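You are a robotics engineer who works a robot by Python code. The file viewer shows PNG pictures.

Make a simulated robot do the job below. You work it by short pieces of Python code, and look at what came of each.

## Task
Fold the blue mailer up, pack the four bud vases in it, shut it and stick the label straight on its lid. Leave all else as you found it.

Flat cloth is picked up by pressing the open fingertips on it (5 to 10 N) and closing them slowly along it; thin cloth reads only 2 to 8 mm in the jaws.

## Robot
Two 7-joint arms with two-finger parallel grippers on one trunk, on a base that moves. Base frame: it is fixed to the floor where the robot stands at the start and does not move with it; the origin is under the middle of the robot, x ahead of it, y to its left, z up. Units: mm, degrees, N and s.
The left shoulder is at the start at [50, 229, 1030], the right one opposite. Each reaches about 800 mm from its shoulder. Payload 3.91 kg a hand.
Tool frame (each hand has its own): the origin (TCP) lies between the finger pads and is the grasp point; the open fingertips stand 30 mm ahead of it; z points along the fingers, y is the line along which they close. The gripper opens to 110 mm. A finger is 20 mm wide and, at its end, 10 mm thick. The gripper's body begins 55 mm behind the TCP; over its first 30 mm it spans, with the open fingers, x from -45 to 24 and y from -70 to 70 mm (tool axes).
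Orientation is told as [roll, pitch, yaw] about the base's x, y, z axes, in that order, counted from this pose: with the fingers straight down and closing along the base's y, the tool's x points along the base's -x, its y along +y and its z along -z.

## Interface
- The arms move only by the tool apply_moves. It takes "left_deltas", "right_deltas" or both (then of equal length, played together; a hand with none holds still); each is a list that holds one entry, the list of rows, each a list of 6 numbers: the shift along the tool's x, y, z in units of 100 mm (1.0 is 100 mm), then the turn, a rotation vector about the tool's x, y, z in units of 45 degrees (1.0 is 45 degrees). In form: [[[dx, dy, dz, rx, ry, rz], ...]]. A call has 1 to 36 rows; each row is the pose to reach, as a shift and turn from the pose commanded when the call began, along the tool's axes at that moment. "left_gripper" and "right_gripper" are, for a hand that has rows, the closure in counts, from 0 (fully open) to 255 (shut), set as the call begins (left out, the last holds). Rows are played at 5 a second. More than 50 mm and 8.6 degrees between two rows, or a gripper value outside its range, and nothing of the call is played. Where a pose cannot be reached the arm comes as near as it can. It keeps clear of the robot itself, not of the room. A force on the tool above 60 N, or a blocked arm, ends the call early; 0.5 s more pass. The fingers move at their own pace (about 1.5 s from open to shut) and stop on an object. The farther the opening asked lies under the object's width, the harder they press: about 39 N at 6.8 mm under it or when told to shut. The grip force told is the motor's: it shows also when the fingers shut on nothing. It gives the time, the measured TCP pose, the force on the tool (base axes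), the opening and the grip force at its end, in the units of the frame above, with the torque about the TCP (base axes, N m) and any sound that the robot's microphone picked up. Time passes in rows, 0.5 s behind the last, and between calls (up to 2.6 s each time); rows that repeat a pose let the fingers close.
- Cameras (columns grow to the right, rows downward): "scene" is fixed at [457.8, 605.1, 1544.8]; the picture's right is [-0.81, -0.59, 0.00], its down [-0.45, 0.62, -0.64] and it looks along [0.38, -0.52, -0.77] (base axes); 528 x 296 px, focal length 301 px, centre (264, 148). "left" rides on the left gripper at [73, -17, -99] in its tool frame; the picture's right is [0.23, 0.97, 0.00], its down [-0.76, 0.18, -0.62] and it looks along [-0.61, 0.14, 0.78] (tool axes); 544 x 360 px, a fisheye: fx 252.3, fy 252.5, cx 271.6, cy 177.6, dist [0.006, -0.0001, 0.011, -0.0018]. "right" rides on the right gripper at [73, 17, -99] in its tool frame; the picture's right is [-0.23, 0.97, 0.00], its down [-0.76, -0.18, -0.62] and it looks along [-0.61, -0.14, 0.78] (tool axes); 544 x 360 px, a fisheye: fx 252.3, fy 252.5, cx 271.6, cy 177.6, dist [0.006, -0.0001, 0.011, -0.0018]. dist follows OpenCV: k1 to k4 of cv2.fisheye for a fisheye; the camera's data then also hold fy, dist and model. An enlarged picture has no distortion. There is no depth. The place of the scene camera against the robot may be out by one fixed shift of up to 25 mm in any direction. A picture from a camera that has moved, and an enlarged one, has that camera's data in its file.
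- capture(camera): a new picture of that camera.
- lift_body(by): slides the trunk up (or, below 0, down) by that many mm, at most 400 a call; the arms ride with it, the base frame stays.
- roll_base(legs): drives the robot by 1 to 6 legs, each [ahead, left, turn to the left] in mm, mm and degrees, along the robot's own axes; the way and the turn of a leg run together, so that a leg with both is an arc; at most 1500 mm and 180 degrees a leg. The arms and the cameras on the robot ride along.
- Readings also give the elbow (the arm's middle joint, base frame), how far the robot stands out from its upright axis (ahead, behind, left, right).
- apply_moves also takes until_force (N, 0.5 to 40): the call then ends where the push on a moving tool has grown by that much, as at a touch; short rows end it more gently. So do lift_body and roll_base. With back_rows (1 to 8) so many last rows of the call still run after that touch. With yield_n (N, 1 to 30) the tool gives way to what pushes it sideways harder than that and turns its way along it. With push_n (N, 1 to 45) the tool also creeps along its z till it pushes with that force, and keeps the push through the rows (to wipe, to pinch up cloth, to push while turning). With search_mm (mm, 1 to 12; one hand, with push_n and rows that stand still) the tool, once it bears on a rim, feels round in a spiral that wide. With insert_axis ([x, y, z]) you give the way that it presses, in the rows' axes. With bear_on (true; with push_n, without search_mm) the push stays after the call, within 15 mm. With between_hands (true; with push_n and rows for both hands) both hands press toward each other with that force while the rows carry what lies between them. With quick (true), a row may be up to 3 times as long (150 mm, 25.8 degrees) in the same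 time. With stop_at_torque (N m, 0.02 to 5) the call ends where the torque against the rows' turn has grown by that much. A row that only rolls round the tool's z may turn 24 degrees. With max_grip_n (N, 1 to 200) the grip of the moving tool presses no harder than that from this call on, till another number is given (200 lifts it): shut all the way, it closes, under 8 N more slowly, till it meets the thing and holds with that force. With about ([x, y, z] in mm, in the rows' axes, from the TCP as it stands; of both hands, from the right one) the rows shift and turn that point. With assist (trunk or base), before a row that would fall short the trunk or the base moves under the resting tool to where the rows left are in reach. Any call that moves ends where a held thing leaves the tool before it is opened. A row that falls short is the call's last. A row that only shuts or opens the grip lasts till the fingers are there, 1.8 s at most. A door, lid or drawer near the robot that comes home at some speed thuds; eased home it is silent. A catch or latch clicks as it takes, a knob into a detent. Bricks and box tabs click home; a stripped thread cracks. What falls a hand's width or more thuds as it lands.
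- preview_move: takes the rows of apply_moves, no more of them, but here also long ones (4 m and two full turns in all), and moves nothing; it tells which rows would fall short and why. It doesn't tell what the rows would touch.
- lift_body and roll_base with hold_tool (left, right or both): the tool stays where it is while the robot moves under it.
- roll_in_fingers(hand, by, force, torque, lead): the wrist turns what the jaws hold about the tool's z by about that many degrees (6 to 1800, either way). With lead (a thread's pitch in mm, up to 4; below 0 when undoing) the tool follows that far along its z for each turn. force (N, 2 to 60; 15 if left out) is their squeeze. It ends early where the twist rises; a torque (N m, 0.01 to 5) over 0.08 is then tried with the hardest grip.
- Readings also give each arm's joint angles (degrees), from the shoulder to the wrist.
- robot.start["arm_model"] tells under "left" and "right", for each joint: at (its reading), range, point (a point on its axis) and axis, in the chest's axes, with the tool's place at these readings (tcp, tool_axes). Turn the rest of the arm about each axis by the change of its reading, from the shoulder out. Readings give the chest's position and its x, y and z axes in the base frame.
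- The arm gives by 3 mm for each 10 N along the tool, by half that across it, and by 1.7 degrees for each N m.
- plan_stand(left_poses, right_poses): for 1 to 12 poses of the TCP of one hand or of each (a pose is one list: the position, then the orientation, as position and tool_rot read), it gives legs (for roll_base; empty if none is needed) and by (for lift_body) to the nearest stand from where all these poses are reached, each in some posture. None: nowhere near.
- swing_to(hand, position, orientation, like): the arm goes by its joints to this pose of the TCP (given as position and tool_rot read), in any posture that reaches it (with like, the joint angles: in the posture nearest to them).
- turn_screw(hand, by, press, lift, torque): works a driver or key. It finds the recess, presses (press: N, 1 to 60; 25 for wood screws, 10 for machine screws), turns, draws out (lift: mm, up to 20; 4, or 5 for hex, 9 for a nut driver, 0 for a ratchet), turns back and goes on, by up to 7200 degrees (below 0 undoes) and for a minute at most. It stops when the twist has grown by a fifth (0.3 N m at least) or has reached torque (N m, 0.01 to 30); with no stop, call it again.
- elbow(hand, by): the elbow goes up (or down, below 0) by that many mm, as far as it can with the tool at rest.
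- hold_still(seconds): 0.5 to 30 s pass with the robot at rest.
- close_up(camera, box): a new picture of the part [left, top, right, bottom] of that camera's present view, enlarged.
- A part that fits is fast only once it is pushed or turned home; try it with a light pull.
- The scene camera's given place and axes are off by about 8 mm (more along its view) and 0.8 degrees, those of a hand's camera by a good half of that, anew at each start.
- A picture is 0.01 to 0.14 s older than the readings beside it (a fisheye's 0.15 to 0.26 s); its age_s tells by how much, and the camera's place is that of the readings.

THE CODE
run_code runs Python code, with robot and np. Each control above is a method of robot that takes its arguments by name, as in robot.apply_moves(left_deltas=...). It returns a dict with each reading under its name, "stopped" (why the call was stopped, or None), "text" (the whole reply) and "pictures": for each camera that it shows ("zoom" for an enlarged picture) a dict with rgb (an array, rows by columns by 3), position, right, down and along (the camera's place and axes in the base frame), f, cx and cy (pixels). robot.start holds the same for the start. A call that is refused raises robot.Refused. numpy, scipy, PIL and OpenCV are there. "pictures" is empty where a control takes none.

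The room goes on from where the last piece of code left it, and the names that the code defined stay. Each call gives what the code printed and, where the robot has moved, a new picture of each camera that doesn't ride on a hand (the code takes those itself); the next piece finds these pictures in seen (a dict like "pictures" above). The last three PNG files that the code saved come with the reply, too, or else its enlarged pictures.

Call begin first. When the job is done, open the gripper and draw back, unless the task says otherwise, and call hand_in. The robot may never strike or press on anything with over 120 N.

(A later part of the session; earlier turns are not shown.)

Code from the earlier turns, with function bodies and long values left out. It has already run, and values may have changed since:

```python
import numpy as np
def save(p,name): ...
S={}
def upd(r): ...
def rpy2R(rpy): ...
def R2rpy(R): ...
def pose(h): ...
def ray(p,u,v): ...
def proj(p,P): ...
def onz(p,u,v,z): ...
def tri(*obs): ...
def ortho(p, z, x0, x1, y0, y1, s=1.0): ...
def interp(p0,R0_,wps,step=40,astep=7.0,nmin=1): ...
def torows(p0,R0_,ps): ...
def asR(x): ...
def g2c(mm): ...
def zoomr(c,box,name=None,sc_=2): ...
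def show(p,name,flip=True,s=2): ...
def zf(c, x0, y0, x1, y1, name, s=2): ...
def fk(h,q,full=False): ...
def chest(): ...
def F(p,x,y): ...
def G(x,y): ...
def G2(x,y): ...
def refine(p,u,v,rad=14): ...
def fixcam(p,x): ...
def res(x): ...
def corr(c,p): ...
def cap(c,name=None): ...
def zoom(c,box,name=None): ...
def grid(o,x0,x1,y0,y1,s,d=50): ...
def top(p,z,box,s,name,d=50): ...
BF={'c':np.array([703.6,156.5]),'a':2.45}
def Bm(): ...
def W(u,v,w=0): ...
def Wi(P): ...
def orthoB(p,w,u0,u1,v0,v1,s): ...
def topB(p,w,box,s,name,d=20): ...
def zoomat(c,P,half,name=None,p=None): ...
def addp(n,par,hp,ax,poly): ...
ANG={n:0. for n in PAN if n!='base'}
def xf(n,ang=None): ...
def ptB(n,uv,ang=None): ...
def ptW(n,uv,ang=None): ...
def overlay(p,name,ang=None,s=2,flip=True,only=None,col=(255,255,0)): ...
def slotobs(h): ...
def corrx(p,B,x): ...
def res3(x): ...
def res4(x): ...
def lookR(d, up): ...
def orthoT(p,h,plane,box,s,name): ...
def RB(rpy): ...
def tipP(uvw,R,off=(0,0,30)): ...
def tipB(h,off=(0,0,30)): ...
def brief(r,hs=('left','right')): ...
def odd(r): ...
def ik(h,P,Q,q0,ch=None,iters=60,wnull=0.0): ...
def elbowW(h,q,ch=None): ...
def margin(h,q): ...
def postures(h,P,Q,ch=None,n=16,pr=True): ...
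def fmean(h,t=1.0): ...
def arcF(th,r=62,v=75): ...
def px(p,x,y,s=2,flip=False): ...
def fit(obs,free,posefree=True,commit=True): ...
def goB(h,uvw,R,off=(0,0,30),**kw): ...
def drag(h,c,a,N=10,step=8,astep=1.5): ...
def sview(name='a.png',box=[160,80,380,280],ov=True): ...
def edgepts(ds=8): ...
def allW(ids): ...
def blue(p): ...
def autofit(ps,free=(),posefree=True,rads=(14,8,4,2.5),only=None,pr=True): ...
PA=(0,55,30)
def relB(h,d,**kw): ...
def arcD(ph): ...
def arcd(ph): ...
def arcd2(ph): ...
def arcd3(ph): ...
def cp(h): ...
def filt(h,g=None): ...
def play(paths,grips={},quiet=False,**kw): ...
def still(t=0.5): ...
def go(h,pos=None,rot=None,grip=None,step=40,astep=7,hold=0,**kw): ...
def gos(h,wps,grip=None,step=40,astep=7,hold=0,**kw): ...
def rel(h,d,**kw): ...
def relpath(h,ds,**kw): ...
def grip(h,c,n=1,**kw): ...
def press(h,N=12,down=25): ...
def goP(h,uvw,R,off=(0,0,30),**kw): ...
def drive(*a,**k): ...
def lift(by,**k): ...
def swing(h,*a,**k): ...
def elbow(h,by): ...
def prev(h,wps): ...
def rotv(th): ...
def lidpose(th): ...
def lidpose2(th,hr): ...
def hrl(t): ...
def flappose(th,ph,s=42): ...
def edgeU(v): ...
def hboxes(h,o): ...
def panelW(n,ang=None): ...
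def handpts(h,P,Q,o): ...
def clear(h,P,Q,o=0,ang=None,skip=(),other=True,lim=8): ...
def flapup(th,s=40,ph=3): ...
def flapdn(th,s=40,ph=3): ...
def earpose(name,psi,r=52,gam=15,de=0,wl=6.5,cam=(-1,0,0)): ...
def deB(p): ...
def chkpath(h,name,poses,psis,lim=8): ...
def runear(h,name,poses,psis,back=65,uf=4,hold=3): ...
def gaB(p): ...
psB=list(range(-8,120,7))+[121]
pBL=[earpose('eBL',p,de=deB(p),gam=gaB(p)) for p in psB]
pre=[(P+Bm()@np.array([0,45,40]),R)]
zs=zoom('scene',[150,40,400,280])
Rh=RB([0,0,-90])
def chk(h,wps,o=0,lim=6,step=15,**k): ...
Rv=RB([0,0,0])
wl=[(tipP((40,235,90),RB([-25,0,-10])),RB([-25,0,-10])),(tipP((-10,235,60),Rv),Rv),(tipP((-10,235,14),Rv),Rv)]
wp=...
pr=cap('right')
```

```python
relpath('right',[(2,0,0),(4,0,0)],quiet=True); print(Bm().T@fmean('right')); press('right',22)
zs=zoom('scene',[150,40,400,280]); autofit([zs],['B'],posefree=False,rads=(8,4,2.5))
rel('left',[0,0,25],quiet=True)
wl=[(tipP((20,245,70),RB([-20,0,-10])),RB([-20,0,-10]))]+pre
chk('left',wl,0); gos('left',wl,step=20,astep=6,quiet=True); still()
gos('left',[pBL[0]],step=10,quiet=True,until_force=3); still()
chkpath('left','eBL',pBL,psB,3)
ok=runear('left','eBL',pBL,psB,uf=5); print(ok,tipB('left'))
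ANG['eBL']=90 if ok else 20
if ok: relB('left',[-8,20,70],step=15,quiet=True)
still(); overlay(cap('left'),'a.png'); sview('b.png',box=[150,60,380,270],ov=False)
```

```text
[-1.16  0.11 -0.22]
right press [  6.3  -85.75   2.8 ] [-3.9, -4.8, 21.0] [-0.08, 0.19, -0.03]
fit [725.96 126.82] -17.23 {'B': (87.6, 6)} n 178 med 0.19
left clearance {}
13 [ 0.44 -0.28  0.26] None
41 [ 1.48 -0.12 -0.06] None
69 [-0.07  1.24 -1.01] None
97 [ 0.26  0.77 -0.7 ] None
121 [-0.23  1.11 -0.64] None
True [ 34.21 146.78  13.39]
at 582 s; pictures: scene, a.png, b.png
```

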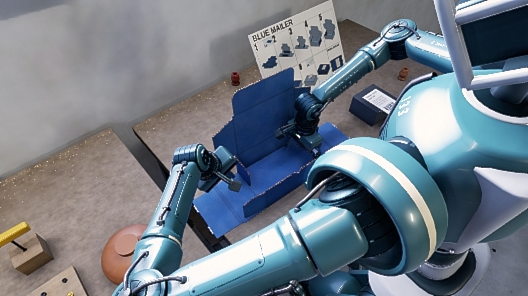

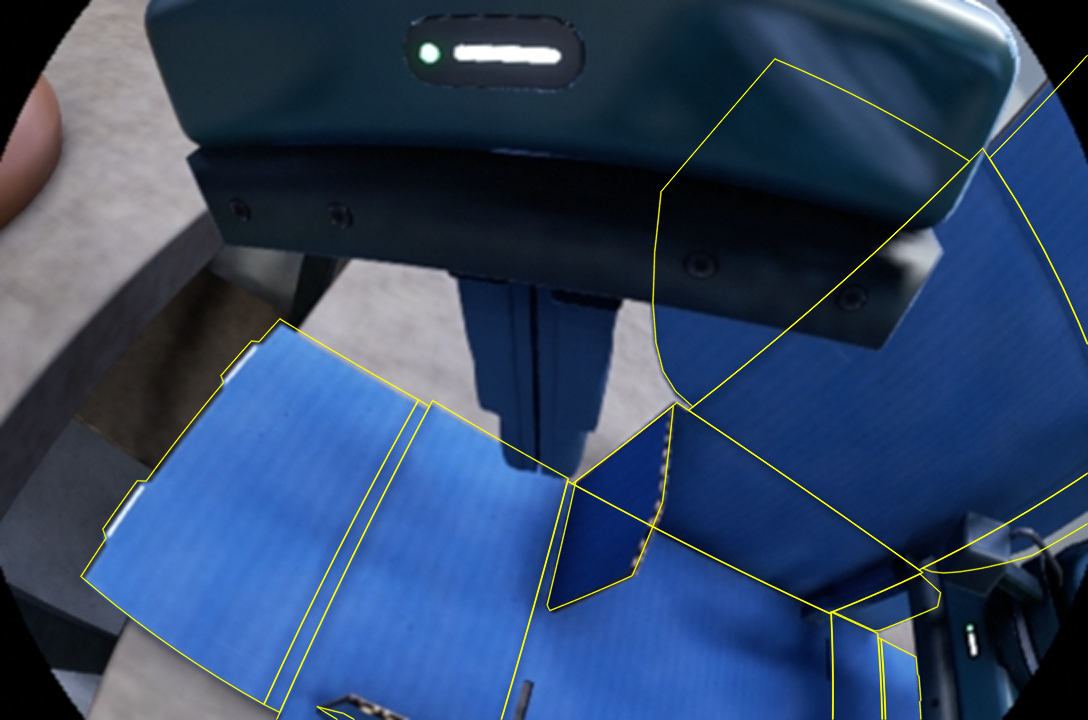

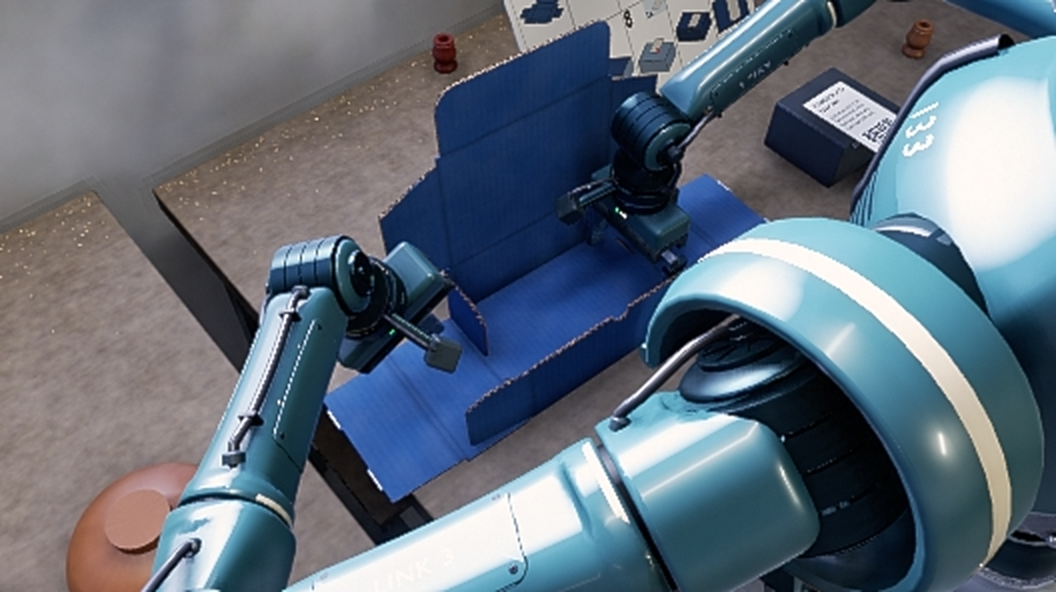

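```python
wl=[(tipP((0,235,60),Rv),Rv),(tipP((0,235,14),Rv),Rv)]
chk('left',wl,0); gos('left',wl,step=20,astep=6,quiet=True); press('left',12)
rel('right',[0,0,13],quiet=True); still(); goB('right',(-8,-85,7),Rh,step=3); print(Bm().T@fmean('right'),tipB('right')); press('right',22)
rel('left',[0,0,25],quiet=True); goB('left',(-20,190,110),RB([0,5,0]),step=20); still()
ANG['F']=88; ANG['B']=90; pl=cap('left'); overlay(pl,'a.png')
def gaF(p): return float(np.interp(p,[-10,0,25,45,130],[10,10,15,20,20]))
def deF(p): return float(np.interp(p,[60,110],[0,-10]))
psF=list(range(-8,120,7))+[121]; pFL=[earpose('eFL',p,r=47,de=deF(p),gam=gaF(p)) for p in psF]; chkpath('left','eFL',pFL,psF,3.5)
preF=[(pFL[0][0]+[0,0,90],pFL[0][1])]; prev('left',preF+pFL)
```

```text
left clearance {}
left press [  0.2  235.77   3.  ] [-4.3, 2.0, 12.7] [0.03, 0.13, 0.01]
[ 0.88 -0.37  0.52] [ -7.06 -84.26   4.3 ]
right press [ -8.92 -85.67   2.7 ] [-5.1, -4.3, 21.1] [-0.18, 0.07, -0.05]
13 {'eFL:fin-': 2.9}
20 {'eFL:fin-': 2.6}
27 {'eFL:fin-': 3.3}
34 {'eFL:fin-': 2.7}
41 {'eFL:fin-': 3.0}
48 {'eFL:fin-': 3.2}
55 {'eFL:fin-': 2.6}
69 {'eFL:fin-': 2.9}
76 {'eFL:fin-': 3.1}
left every row is in reach
at 596 s; pictures: scene, a.png
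```

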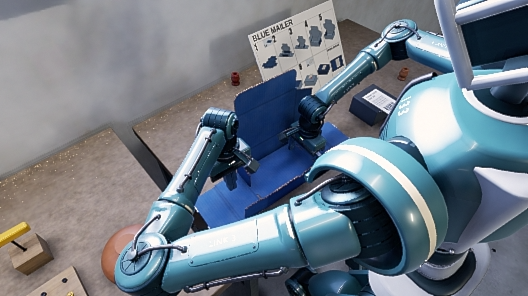

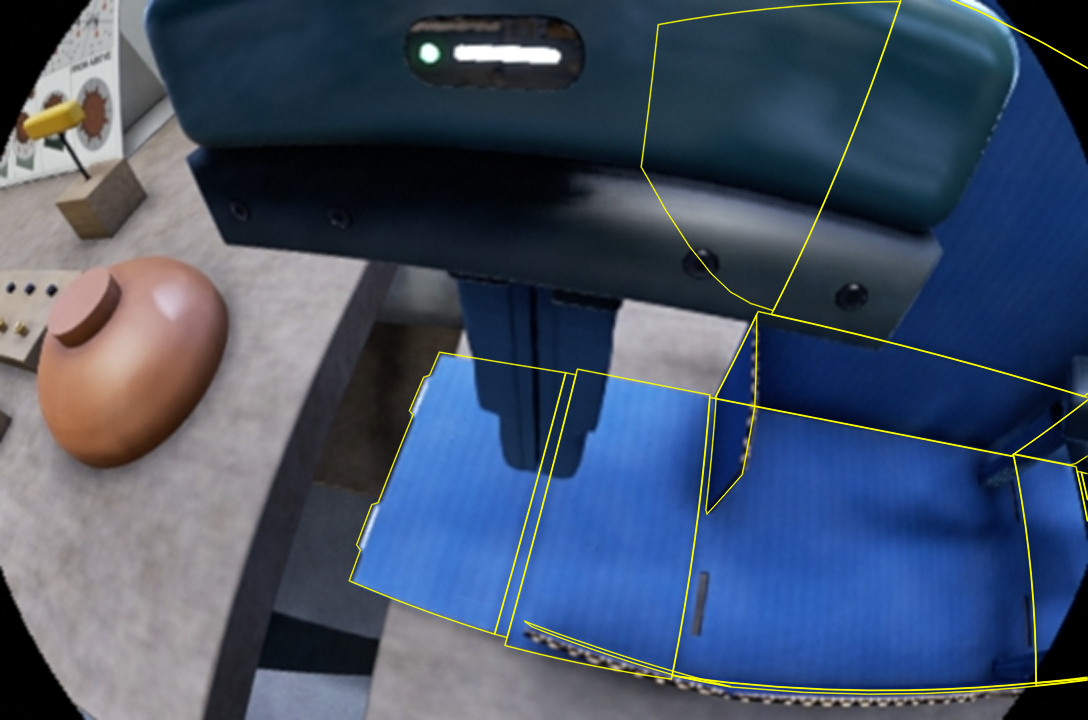

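```python
P,R=pFL[0]; off=Bm()@np.array([-8,0,0]); preF=[(P-R[:,2]*92+off,R),(P+off,R)]
ANG['F']=86; ANG['eFL']=2
wl=[(tipP((-60,170,105),R),R)]+preF; chk('left',wl,0)
if prev('left',wl):
    gos('left',wl[:2],step=20,astep=5,quiet=True); still(); print(S['left_elbow'],S['left_joint angles'])
    gos('left',wl[2:],step=10,quiet=True,until_force=3); print(S['stopped']); still()
    ok=runear('left','eFL',pFL,psF,uf=5); print(ok,tipB('left'))
    ANG['eFL']=90 if ok else 20
    if ok: relB('left',[5,20,90],step=15,quiet=True); goB('left',(-10,150,110),RB([0,5,0]))
    still(); overlay(cap('left'),'a.png')
```

```text
left clearance {}
left left hand would fall short: row 2 (row 2: joint 4 at its end (1 is at the shoulder); short by 25.0 mm and 0.0 degrees; another posture of the arm reaches the last pose; with assist the robot looks for a place from which the rows are in reach)
at 596 s; pictures: scene
```

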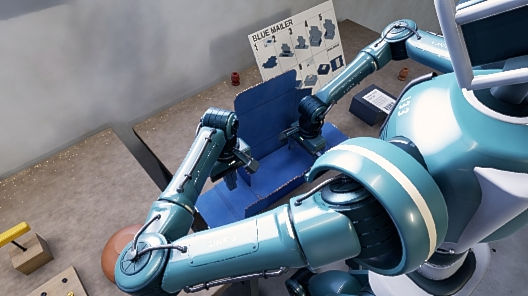

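```python
wl=[(tipP((-30,222,40),R),R),(tipP((-60,222,12),R),R),(tipP((-102,222,11),R),R),(P+off,R)]; chk('left',wl,0)
if prev('left',wl+pFL):
    gos('left',wl[:3],step=15,astep=5,quiet=True); still(); print(S['left_elbow'],S['left_joint angles'])
    gos('left',wl[3:],step=10,quiet=True,until_force=3); print(S['stopped']); still()
    ok=runear('left','eFL',pFL,psF,uf=5); print(ok,tipB('left'))
    ANG['eFL']=90 if ok else 20
    if ok: relB('left',[15,25,0],step=15,quiet=True); goB('left',(10,175,100),RB([0,8,0]),step=20)
    still(); overlay(cap('left'),'a.png')
```

```text
left clearance {}
left every row is in reach
[597.1, 650.4, 1103.9] [27.9, 73.2, -70.1, 133.6, 39.3, -70.4, 66.4]
None
13 [-0.69 -0.47 -1.26] None
41 [-1.22  0.32 -0.83] None
69 [-1.16  0.36  0.12] None
97 [-0.8   1.21  0.08] None
121 [ 0.97  0.74 -0.55] None
True [-38.3  144.53  11.96]
at 620 s; pictures: scene, a.png
```

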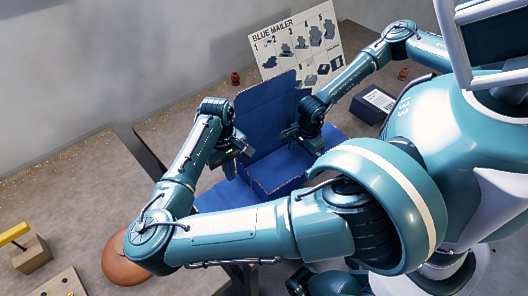

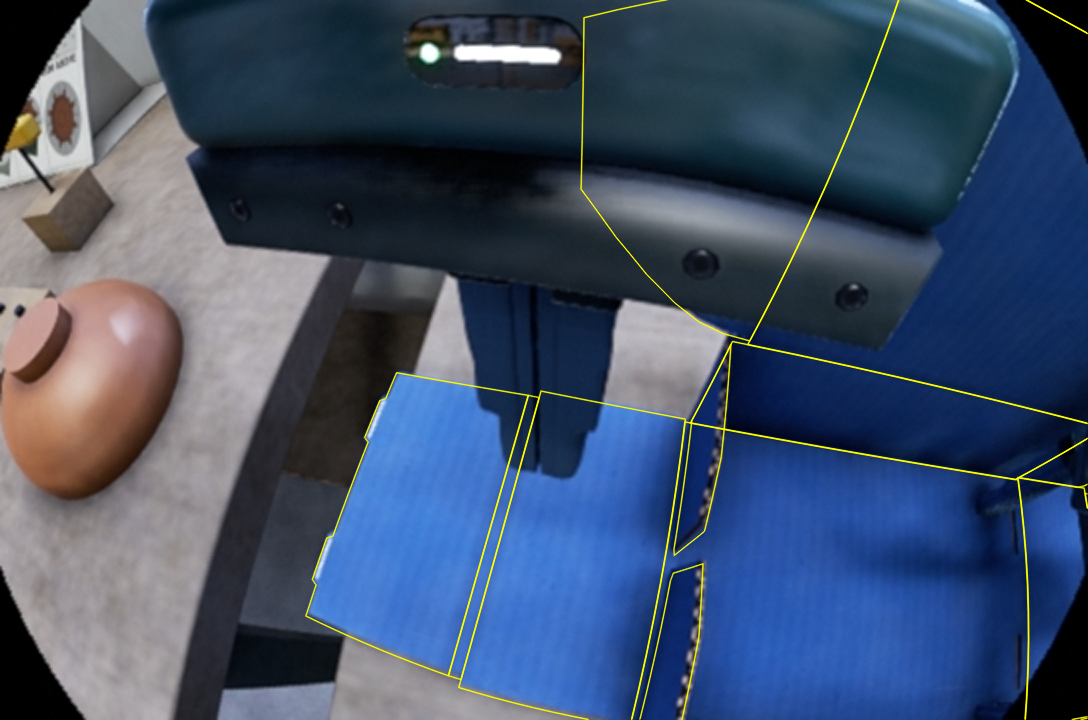

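```python
goB('left',(0,200,60),Rv,grip=0,hold=4,max_grip_n=200); goP('left',(0,198,14),Rv,step=15); press('left',25)
rel('right',[0,0,16],quiet=True); goB('right',(-4,-85,12),Rh,grip=g2c(20),hold=6); goB('right',(-22,-85,14),Rh,step=8); goB('right',(-25,-85,100),Rh,step=15)
goB('right',(-50,-190,120),RB([0,0,-45]),step=20,grip=255); goB('right',(-30,-250,100),RB([10,0,0]),step=20); still()
zs=zoom('scene',[150,40,400,280]); pr=cap('right'); ANG['B']=90; ANG['F']=91; autofit([zs],['B'],rads=(8,4,2.5)); overlay(zs,'a.png',flip=False); overlay(pr,'b.png')
pBR=[earpose('eBR',p,de=deB(p),gam=gaB(p)) for p in psB]; chkpath('right','eBR',pBR,psB,3.5)
P,R=pBR[0]; preR=[(tipP((40,-260,70),RB([30,0,0])),RB([30,0,0])),(P+Bm()@np.array([0,-45,40]),R)]; chk('right',preR+[pBR[0]]); prev('right',preR+pBR)
```

```text
left press [  2.06 195.82   3.  ] [-3.3, 5.9, 26.3] [0.08, 0.14, -0.03]
fit [727.05 128.27] -17.01 {'B': (89.3, 7)} n 161 med 0.07
right clearance {}
right every row is in reach
at 636 s; pictures: scene, a.png, b.png
```

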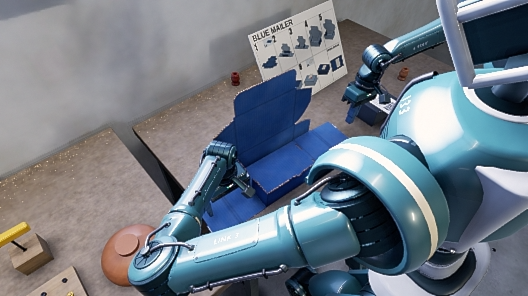

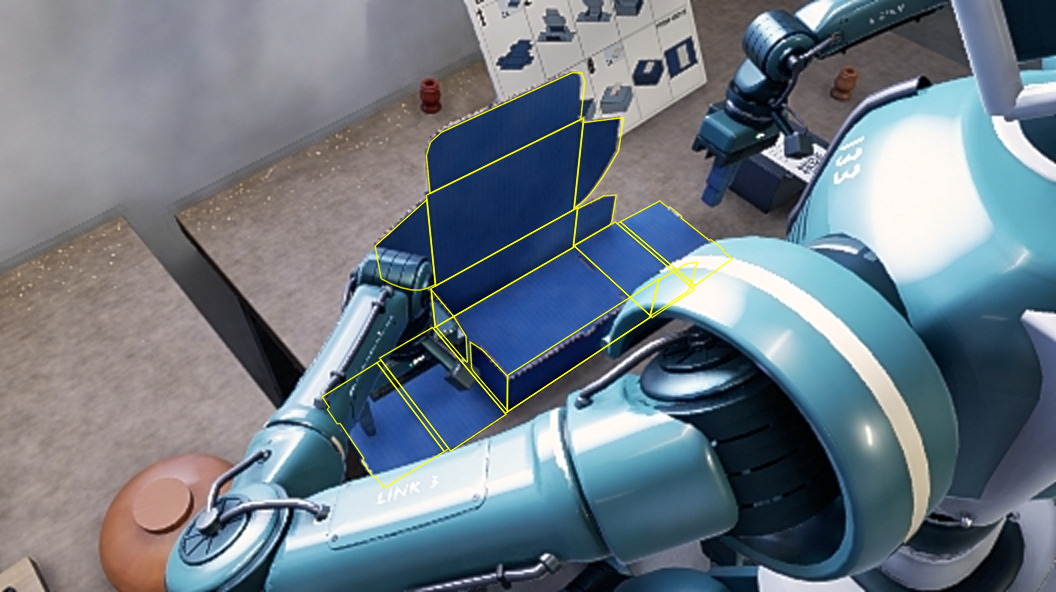

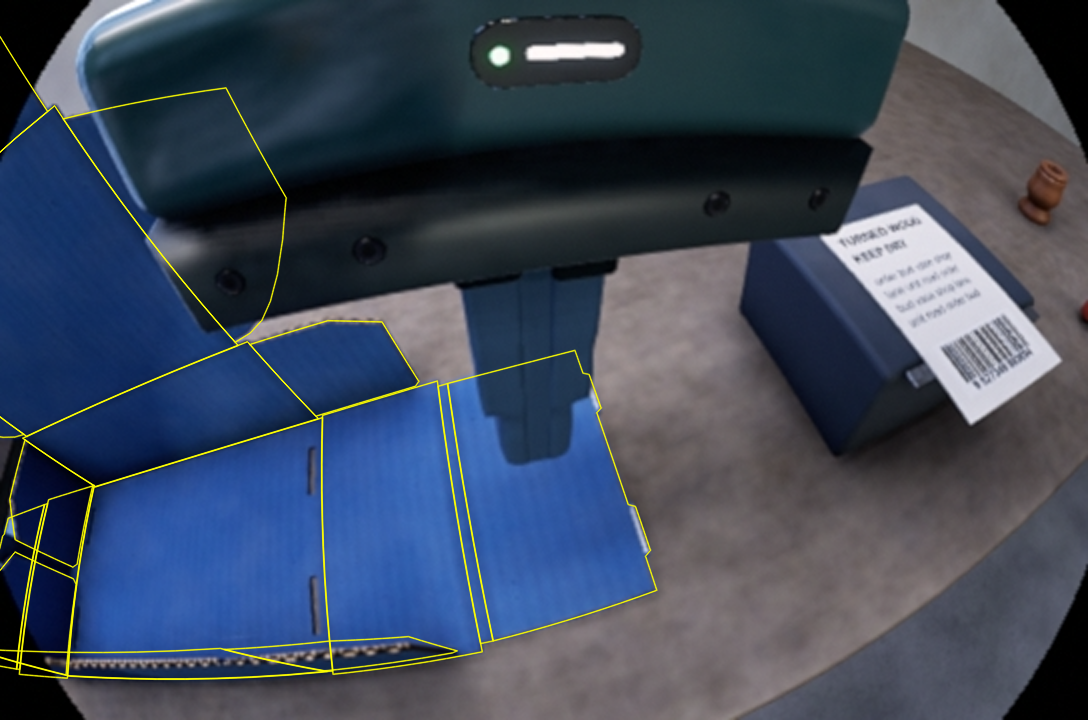

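```python
BF['c']=np.array([726.3,127.3]); BF['a']=-17.15; ANG['F']=87.5
pBR=[earpose('eBR',p,de=deB(p),gam=gaB(p)) for p in psB]
gos('right',preR,step=20,astep=6,quiet=True); still(); print(S['right_elbow'],S['right_joint angles'])
gos('right',[pBR[0]],step=10,quiet=True,until_force=3); still(); print(S['stopped'])
ok=runear('right','eBR',pBR,psB,uf=5); print(ok,tipB('right'))
ANG['eBR']=90 if ok else 20
if ok: relB('right',[-8,-20,70],step=15,quiet=True)
still(); overlay(cap('right'),'a.png')
```

```text
[473.8, -276.3, 1051.2] [54.4, 37.3, -66.5, 63.9, -67.0, 79.6, -172.6]
None
13 [ 1.27 -0.34  0.02] None
41 [ 1.24 -0.45 -0.52] None
69 [ 0.74 -0.35  0.26] None
97 [ 0.46 -1.29  0.11] None
121 [ 0.48 -1.64 -0.24] None
True [  31.87 -145.49   12.97]
at 662 s; pictures: scene, a.png
```

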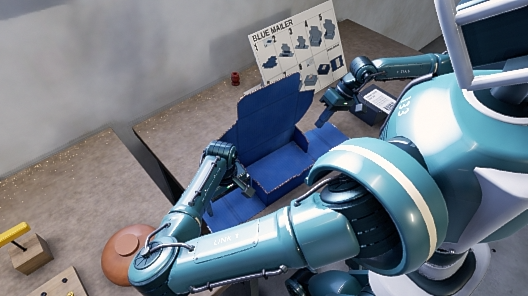

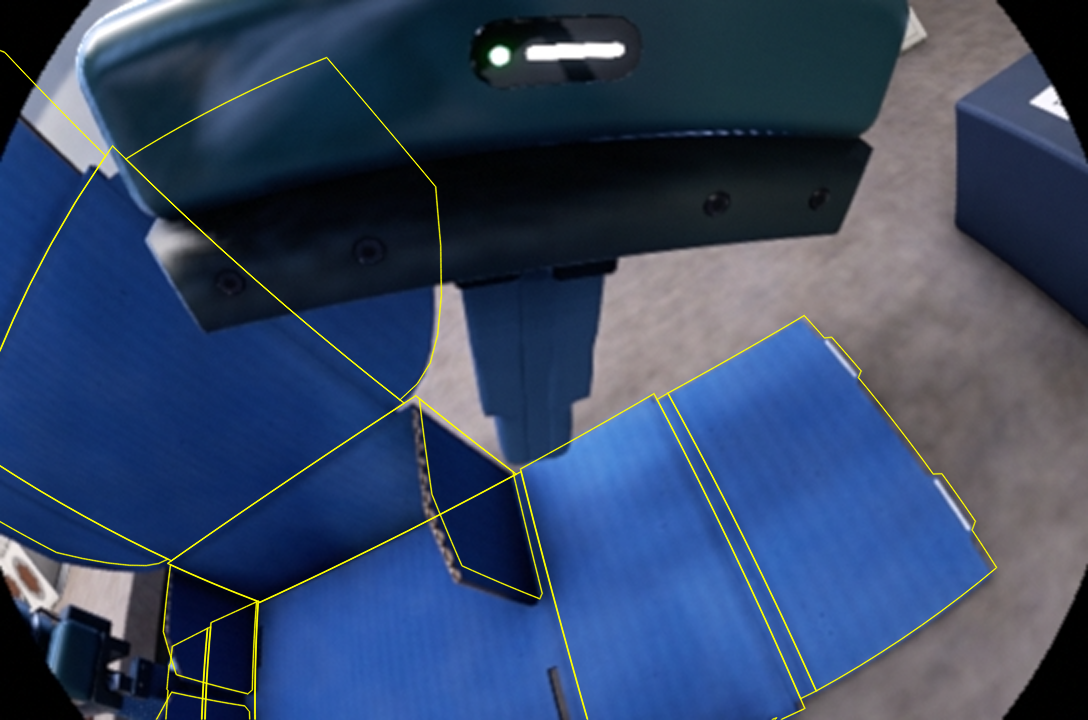

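```python
ANG['B']=92
pFR=[earpose('eFR',p,r=47,de=deF(p),gam=gaF(p)) for p in psF]; chkpath('right','eFR',pFR,psF,2.5)
P,R=pFR[0]; off=Bm()@np.array([-8,0,0])
wl=[(tipP((-10,-222,50),R),R),(tipP((-60,-222,12),R),R),(tipP((-102,-222,11),R),R),(P+off,R)]; chk('right',wl,0)
if prev('right',wl+pFR):
    gos('right',wl[:3],step=15,astep=5,quiet=True); still(); print(S['right_elbow'],S['right_joint angles'])
    gos('right',wl[3:],step=10,quiet=True,until_force=3); print(S['stopped']); still()
    ok=runear('right','eFR',pFR,psF,uf=5); print(ok,tipB('right'))
    ANG['eFR']=90 if ok else 20
    if ok: relB('right',[15,-25,0],step=15,quiet=True); goB('right',(0,-170,110),RB([0,8,0]),step=20)
    still(); overlay(cap('right'),'a.png')
```

```text
6 {'eFR:fin+': 2.4}
20 {'eFR:fin+': 2.3}
34 {'eFR:fin+': 2.4}
right clearance {}
right every row is in reach
[396.9, -307.1, 1040.8] [43.6, 49.8, -87.5, 132.7, -144.3, 86.5, -95.9]
None
13 [-0.83  0.64 -0.12] None
41 [-1.74 -0.13 -0.68] None
69 [ 0.09 -1.06  0.02] None
97 [-0.29 -1.51  0.12] None
121 [ 0.06 -0.79 -0.39] None
True [ -38.25 -145.98   12.11]
at 687 s; pictures: scene, a.png
```

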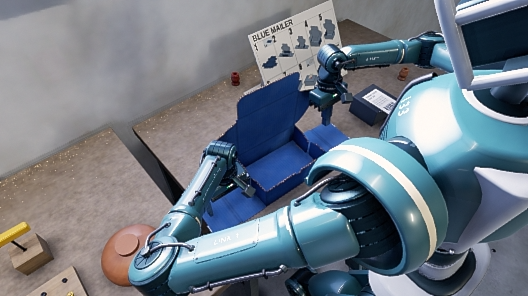

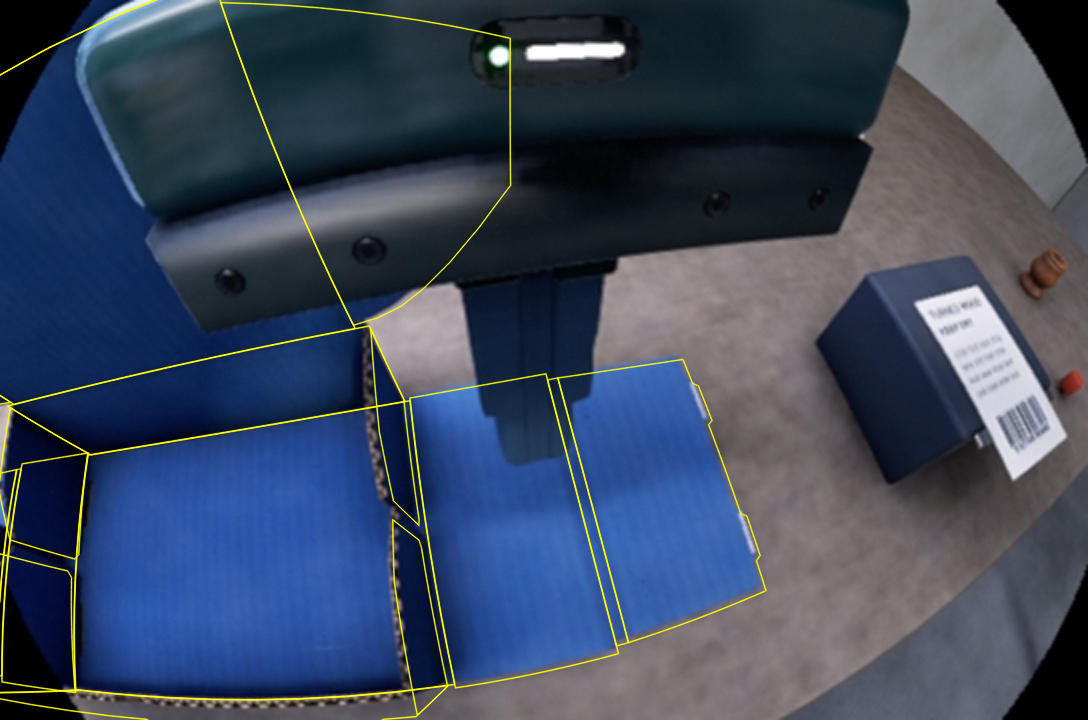

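```python
wp=[(tipP((-45,-150,115),RB([0,0,-45])),RB([0,0,-45])),(tipP((-30,-82,100),Rh),Rh),(tipP((-20,-82,14),Rh),Rh)]
chk('right',wp,20)
gos('right',wp,grip=g2c(20),step=20,astep=6,quiet=True); still()
goB('right',(2,-82,12),Rh,step=5,until_force=4); grip('right',0,n=8); goB('right',(7,-82,12),Rh,step=2); print(Bm().T@fmean('right')); press('right',22)
rel('left',[0,0,30],quiet=True); goB('left',(-10,215,100),RB([0,5,0]),step=20); still()
zs=zoom('scene',[150,40,400,280]); pl=cap('left'); ANG['B']=87.5; autofit([zs,pl],['B'],rads=(8,4,2.5)); overlay(pl,'a.png')
def wing(t1,ph,r=77.):
    a=np.radians([t1,t1+ph/2,t1+ph]); e=np.c_[np.cos(a),np.sin(a)]
    return np.array([119,1.15])+78.5*e[0]+6*e[1]+r*e[2]
LP=[(0,0),(1,1.6),(2,3.2),(3.5,5.4),(5,7.7),(7.5,11.3),(10,15),(15,21.5),(20,28),(25,34),(30,40),(35,39),(40,38),(45,36.5),(50,35),(55,34),(60,33),(65,32),(70,31),(75,30)]
Rl=RB([-7,0,0])
for t1,ph in LP[::4]+LP[-2:]:
    v,w=wing(t1,ph); a={**ANG,'L':t1,'sL':ph/2,'iL':ph/2}
    print(t1,round(v),round(w),clear('left',tipP((-14,v-1,w-8),Rl,PA),Rl,110,a,skip=[('iL','tip')]))
```

```text
right clearance {}
[ 0.01 -0.17 -0.22]
right press [  4.41 -82.47   2.6 ] [-5.5, -2.6, 21.1] [-0.1, 0.2, -0.02]
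fit [729.65 126.37] -16.9 {'B': (90.6, 3)} n 201 med 0.26
0 280 1 {'L:tip-': np.float64(5.4), 'low': np.float64(-8.1)}
5 278 26 {}
20 249 89 {}
40 198 132 {}
60 156 152 {}
70 132 156 {'HAND:tip-': np.float64(0.5)}
75 119 157 {'HAND:tip-': np.float64(0.4)}
at 704 s; pictures: scene, a.png
```

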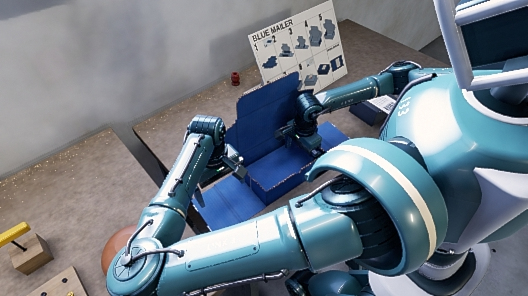

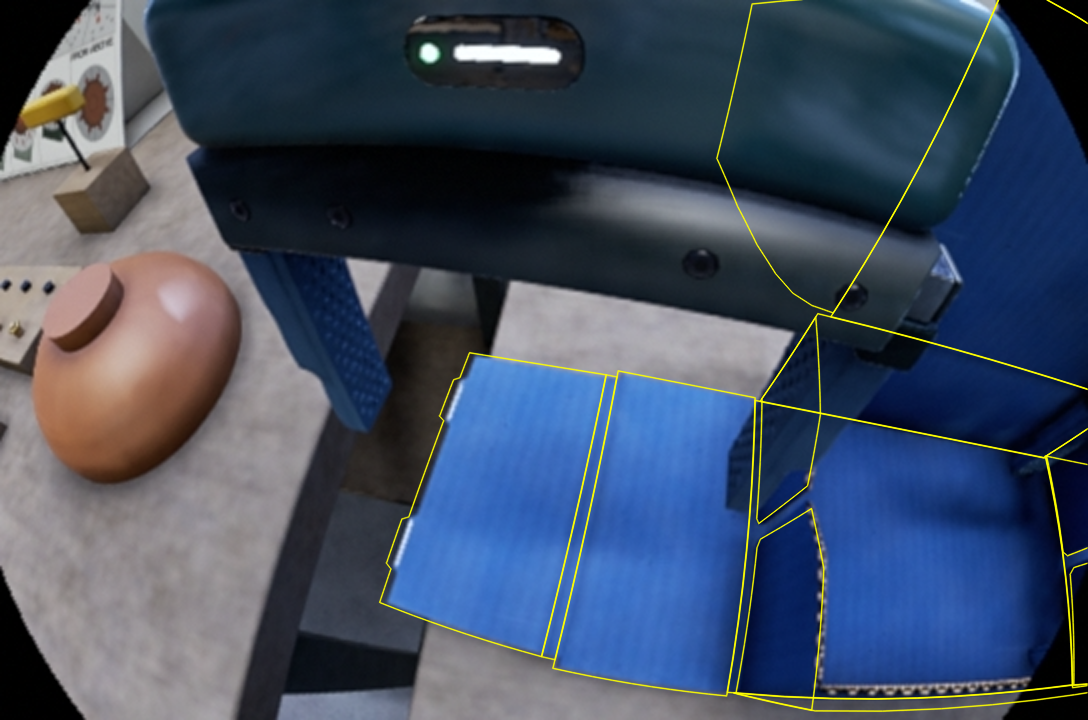

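```python
BF['c']=np.array([728.3,126.6]); BF['a']=-17.0
goB('left',(0,198,50),Rv,step=20); goB('left',(0,198,14),Rv,step=15); press('left',20)
rel('right',[0,0,12],quiet=True); still(); print(tipB('right'))
relpath('right',[(2,0,0),(4,0,0),(6,0,0)],quiet=True); print(Bm().T@fmean('right'),tipB('right')); press('right',22)
rel('left',[0,0,30],quiet=True); goP('left',(-14,288,25),Rl,PA,step=15); still()
zs=zoom('scene',[150,40,400,280]); pl=cap('left'); ANG['B']=87; autofit([zs],['B'],posefree=False,rads=(8,4,2.5)); overlay(pl,'a.png'); overlay(zs,'b.png',flip=False)
```

```text
left press [  1.03 198.79   2.9 ] [-3.9, 5.9, 19.6] [-0.03, 0.16, -0.06]
[  4.52 -81.98   5.  ]
[-0.42 -0.24  0.4 ] [  7.96 -82.82   4.5 ]
right press [  8.64 -83.05   2.9 ] [-7.2, -3.0, 22.0] [-0.07, 0.17, -0.01]
fit [728.3 126.6] -17.0 {'B': (86.8, 9)} n 190 med 0.01
at 718 s; pictures: scene, a.png, b.png
```

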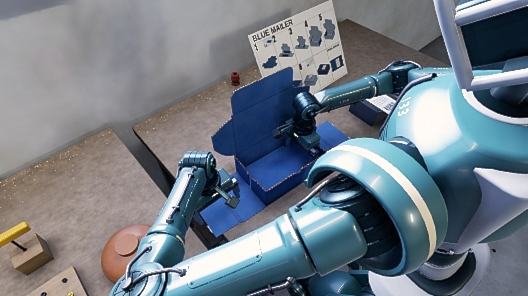

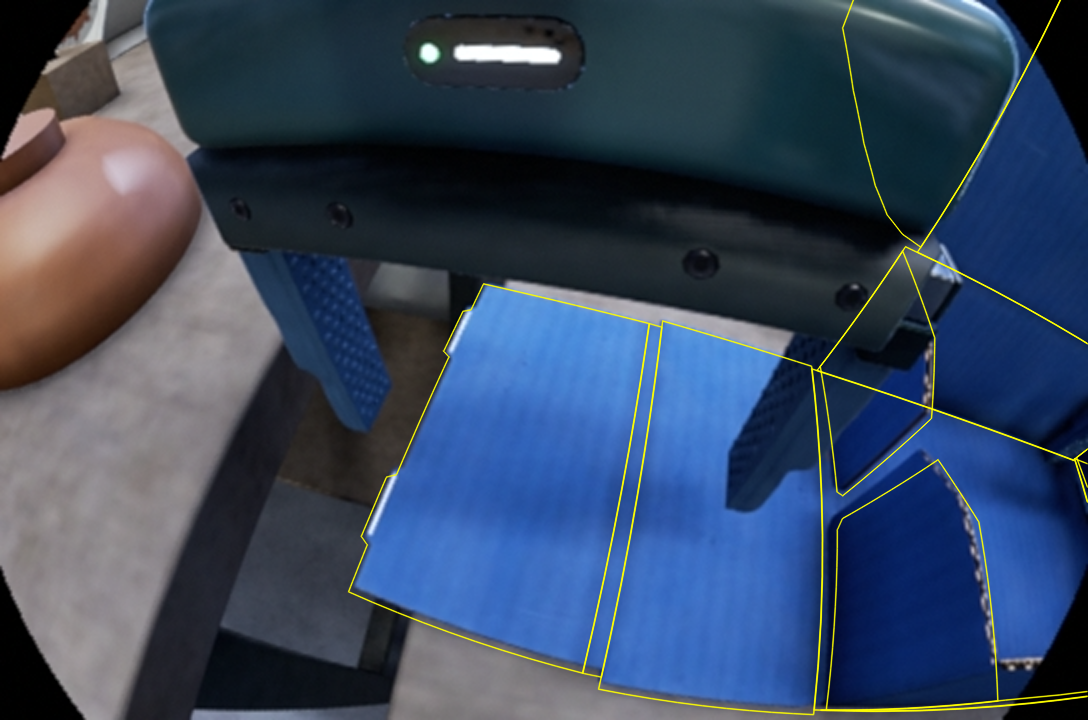

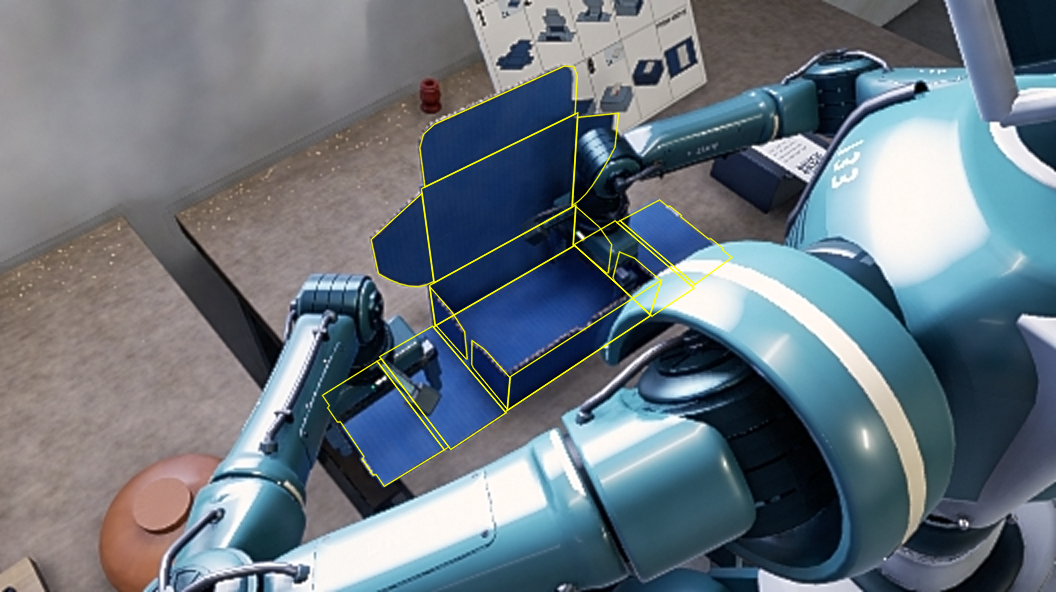

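```python
ANG['F']=91
goB('left',(-7,288,-6.5),Rl,PA,step=4,until_force=3); print(S['stopped'],tipB('left',PA))
relB('left',[0,-14,0],step=1,until_force=2.5,quiet=True); print(S['stopped'],tipB('left',PA),Bm().T@fmean('left'))
for i in range(6):
    relpath('left',[(0,-0.6,0)],quiet=True); f=Bm().T@fmean('left',0.6); print(f)
    if f[1]>4: break
def liftwing(h,sg,seq,k0=0):
    for a,b in seq:
        base=wing(*LP[a]); relpath(h,[(0,sg*(wing(*LP[i])[0]-base[0]),wing(*LP[i])[1]-base[1]) for i in range(a+1,b+1)],quiet=True)
        f=Bm().T@fmean(h,0.6); print(LP[b],f,tipB(h,(0,55*sg,30)))
        if np.linalg.norm(f)>12 or np.linalg.norm(f)<0.4: return False
    return True
ok=liftwing('left',1,[(0,4),(4,7),(7,10),(10,13),(13,16)])
ANG.update(L=60,sL=16.5,iL=16.5); overlay(cap('left'),'a.png'); sview('b.png',box=[150,60,380,270])
```

```text
None [ -6.27 289.13  -9.05]
stopped in row 13 (left hand): the force on the tool changed by as much as was asked; the commanded pose now lies on the row's line, as far along as the tool got [ -6.67 279.49  -7.87] [0.69 0.62 0.16]
[ 0.44  2.1  -0.04]
[ 0.03  4.49 -0.04]
(5, 7.7) [-1.74  4.81  0.61] [ -6.71 276.44  15.8 ]
(15, 21.5) [-0.71  3.21  1.03] [ -7.57 258.5   61.31]
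(30, 40) [-0.58  1.35  0.83] [ -6.61 213.56 108.02]
(45, 36.5) [0.64 1.04 0.45] [ -5.96 185.71 129.94]
(60, 33) [0.78 0.65 0.72] [ -7.98 152.32 142.71]
at 735 s; pictures: scene, a.png, b.png
```

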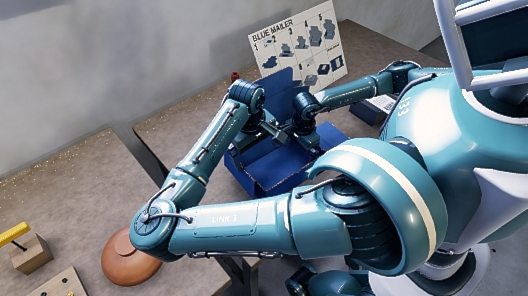

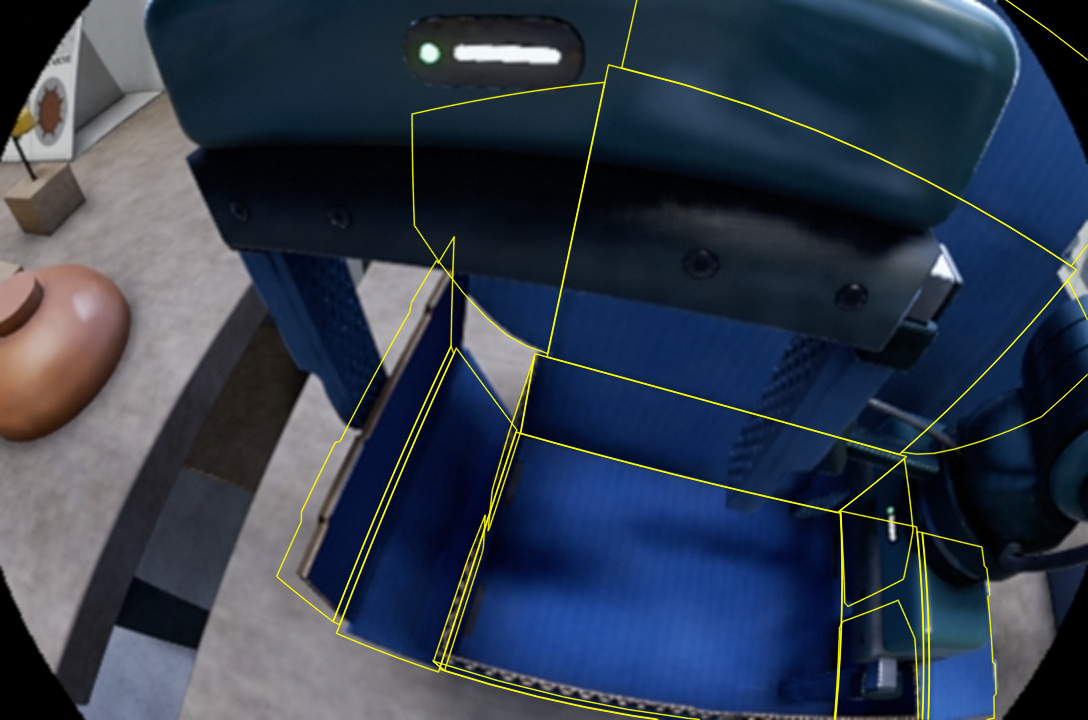

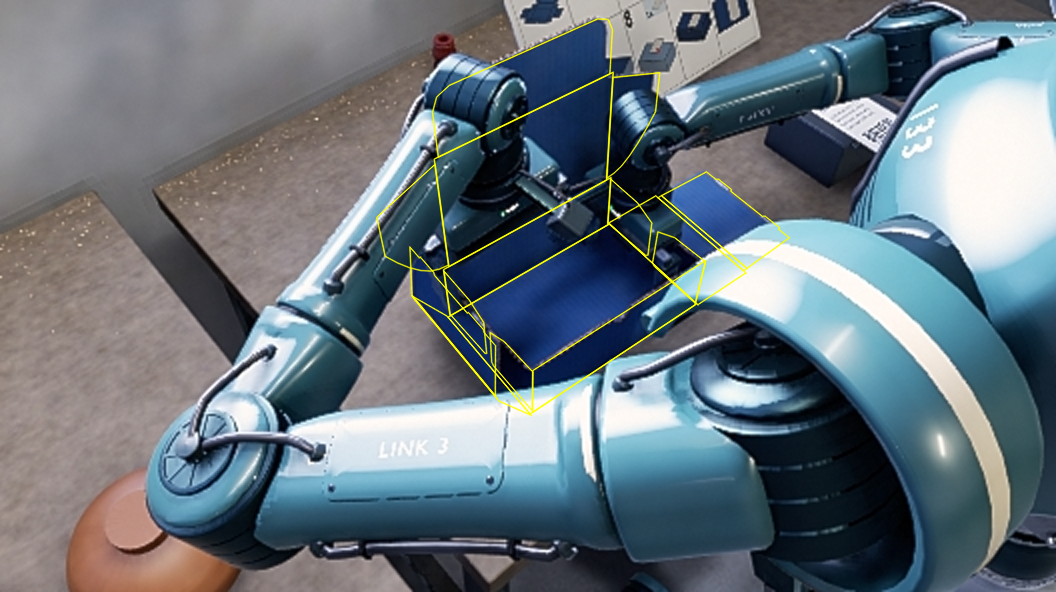

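```python
gos('left',[(tipP((-7,v,w),Rl,PA),Rl) for v,w in [(185,130),(215,112),(245,95),(272,90),(280,135)]],step=10,quiet=True); still(1)
zs=zoom('scene',[150,60,380,270]); pl=cap('left'); ANG.update(L=36,sL=5,iL=5); autofit([zs,pl],['L','iL'],posefree=False,only=['L','iL']); overlay(pl,'a.png'); overlay(zs,'b.png',flip=False)
```

```text
fit [728.3 126.6] -17.0 {'L': (35.9, 52), 'iL': (7.8, 55)} n 112 med 0.37
at 740 s; pictures: scene, a.png, b.png
```

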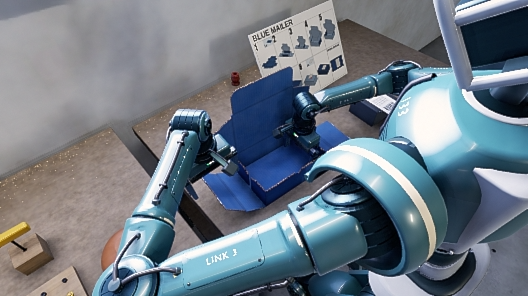

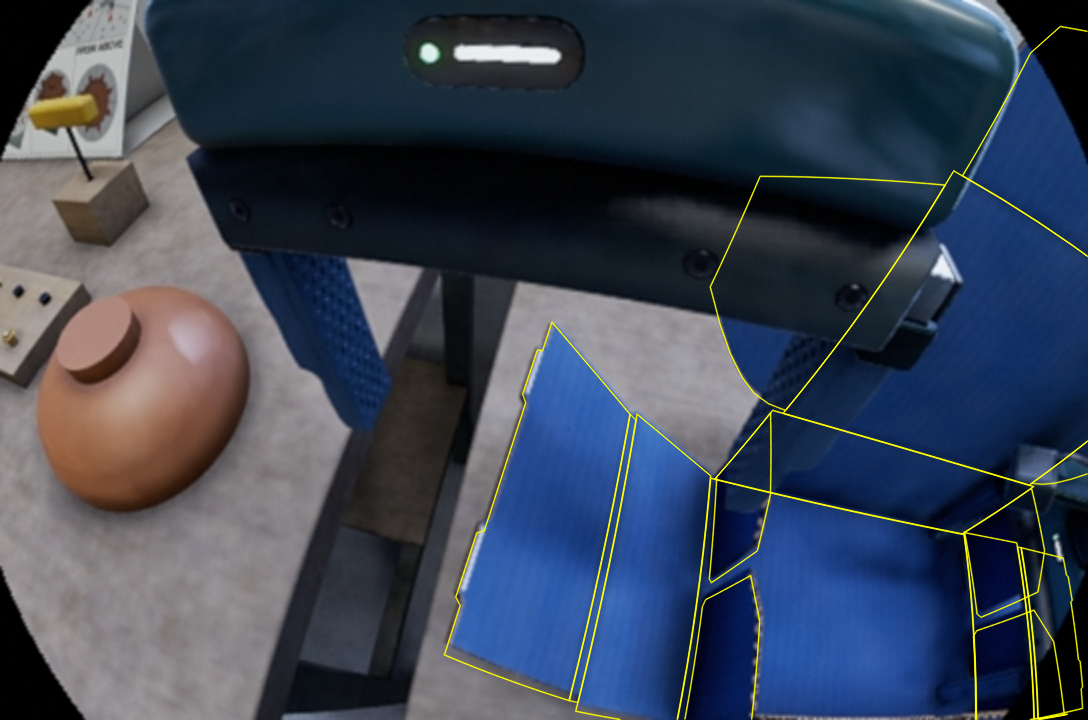

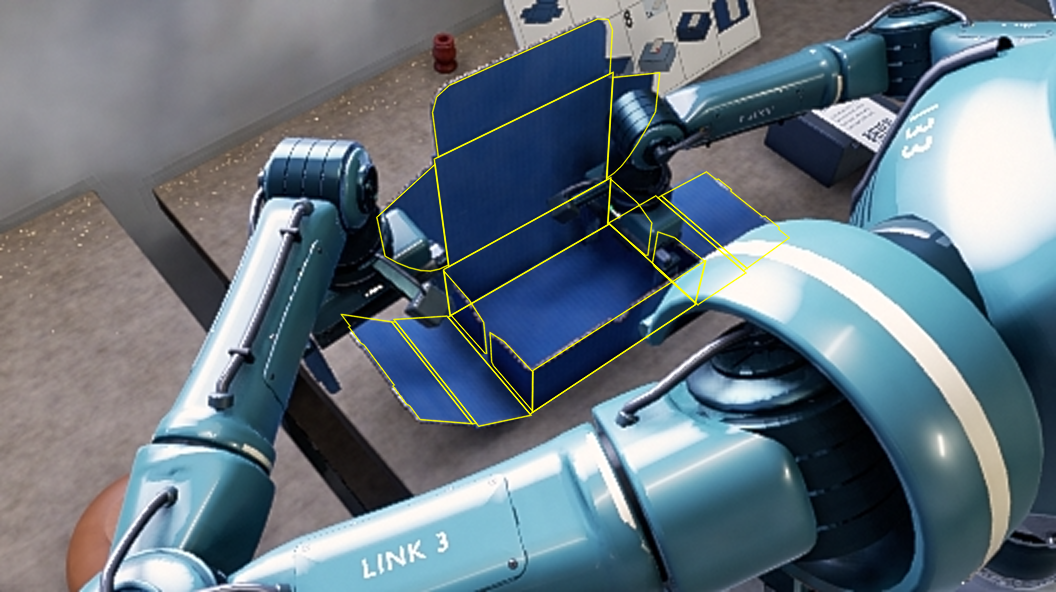

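```python
def hinge3(t1,ph):
    a=np.radians([t1,t1+ph/2]); return np.array([119,1.15])+78.5*np.array([np.cos(a[0]),np.sin(a[0])])+6*np.array([np.cos(a[1]),np.sin(a[1])])
def mk(sg,c,rho,u=0):
    r=np.radians(rho); R=Bm()@lookR((0,-sg*np.sin(r),-np.cos(r)),(-1,0,0)); return tipP((u,sg*c[0],c[1]),R),R
def pushpose(sg,t1,ph,o,rho=45,r=52,u=0):
    al=np.radians(t1+ph); d=np.array([np.cos(al),np.sin(al)]); n=np.array([np.sin(al),-np.cos(al)])
    eo=np.array([np.cos(np.radians(rho)),-np.sin(np.radians(rho))]); C=hinge3(t1,ph)+r*d+1.15*n
    k=-(-10*eo@n) if (-10*eo)@n<0 else 0
    wgt=float(np.clip((eo@n)/0.3+0.5,0,1))       # share of the outer corner
    c0=C+n*k+d*(10*(eo@d))*wgt
    return mk(sg,c0+eo*o/2,rho,u)
def straddle(sg,ph,t1=91,r=52,ro=52,u=0):
    al=np.radians(t1+ph); d=np.array([np.cos(al),np.sin(al)]); n=np.array([np.sin(al),-np.cos(al)])
    I=hinge3(t1,ph)+r*d+1.15*n; a=np.radians(t1); O=np.array([119,1.15])+(78.5-ro)*np.array([np.cos(a),np.sin(a)])+1.15*np.array([np.sin(a),-np.cos(a)])
    e=O-I; o=np.linalg.norm(e); rho=np.degrees(np.arctan2(-e[1],e[0]))
    return mk(sg,(I+O)/2,rho,u),o,rho
def wang(m,t1,ph): return {**ANG,m:t1,'s'+m:ph/2,'i'+m:ph/2}
PH2=[(28,10,20),(36,14,20),(45,20,20),(52,23,20),(60,24,20),(68,24,50),(75,24,50),(82,24,50),(88,25,84),(91,32,84),(91,42,84),(91,52,84),(91,62,84),(91,72,84),(91,82,84)]
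for t1,ph,o in PH2: print(t1,ph,{k:float(v) for k,v in clear('left',*pushpose(1,t1,ph,o),o,wang('L',max(t1,36),max(ph,13)),skip=[('iL','tip')],lim=6).items()})
for ph in range(90,181,15):
    ps,o,rho=straddle(1,ph); print(ph,round(o),round(rho),{k:float(v) for k,v in clear('left',*ps,o,wang('L',91,ph),skip=[('iL','tip'),('L','tip')],lim=4).items()})
P,R=pushpose(1,28,10,20); pre=[(tipP((-5,280,135),RB([-30,0,0])),RB([-30,0,0])),(P+Bm()@np.array([0,45,30]),R),(P,R)]
chk('left',pre,20); prev('left',pre+[pushpose(1,*x) for x in PH2]+[straddle(1,p)[0] for p in range(90,181,15)])
```

```text
28 10 {}
36 14 {'iL:fin-': 0.0}
45 20 {'iL:fin-': 3.3}
52 23 {}
60 24 {}
68 24 {}
75 24 {}
82 24 {}
88 25 {}
91 32 {}
91 42 {}
91 52 {}
91 62 {}
91 72 {}
91 82 {'eFL:tip+': 5.7, 'eBL:tip+': 5.6, 'L:tip+': 3.1}
90 81 44 {'eFL:tip+': 3.7, 'eBL:tip+': 3.7}
105 71 37 {'eFL:tip+': 3.7, 'eBL:tip+': 3.7}
120 60 29 {'eFL:tip+': 3.7, 'eBL:tip+': 3.7}
135 48 22 {'eFL:tip+': 3.7, 'eBL:tip+': 3.7}
150 35 14 {'eFL:tip+': 3.7, 'eBL:tip+': 3.7}
165 22 7 {'eFL:tip+': 3.7, 'eBL:tip+': 3.7}
180 8 -1 {'eFL:tip+': 3.3, 'eFL:fin+': 3.0, 'eBL:tip+': 3.3, 'eBL:fin+': 3.0, 'L:fin+': 1.1, 'sL:fin+': 1.1, 'sL:fin-': 1.2, 'iL:fin-': 1.2}
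left clearance {}
left every row is in reach
at 740 s; pictures: scene
```

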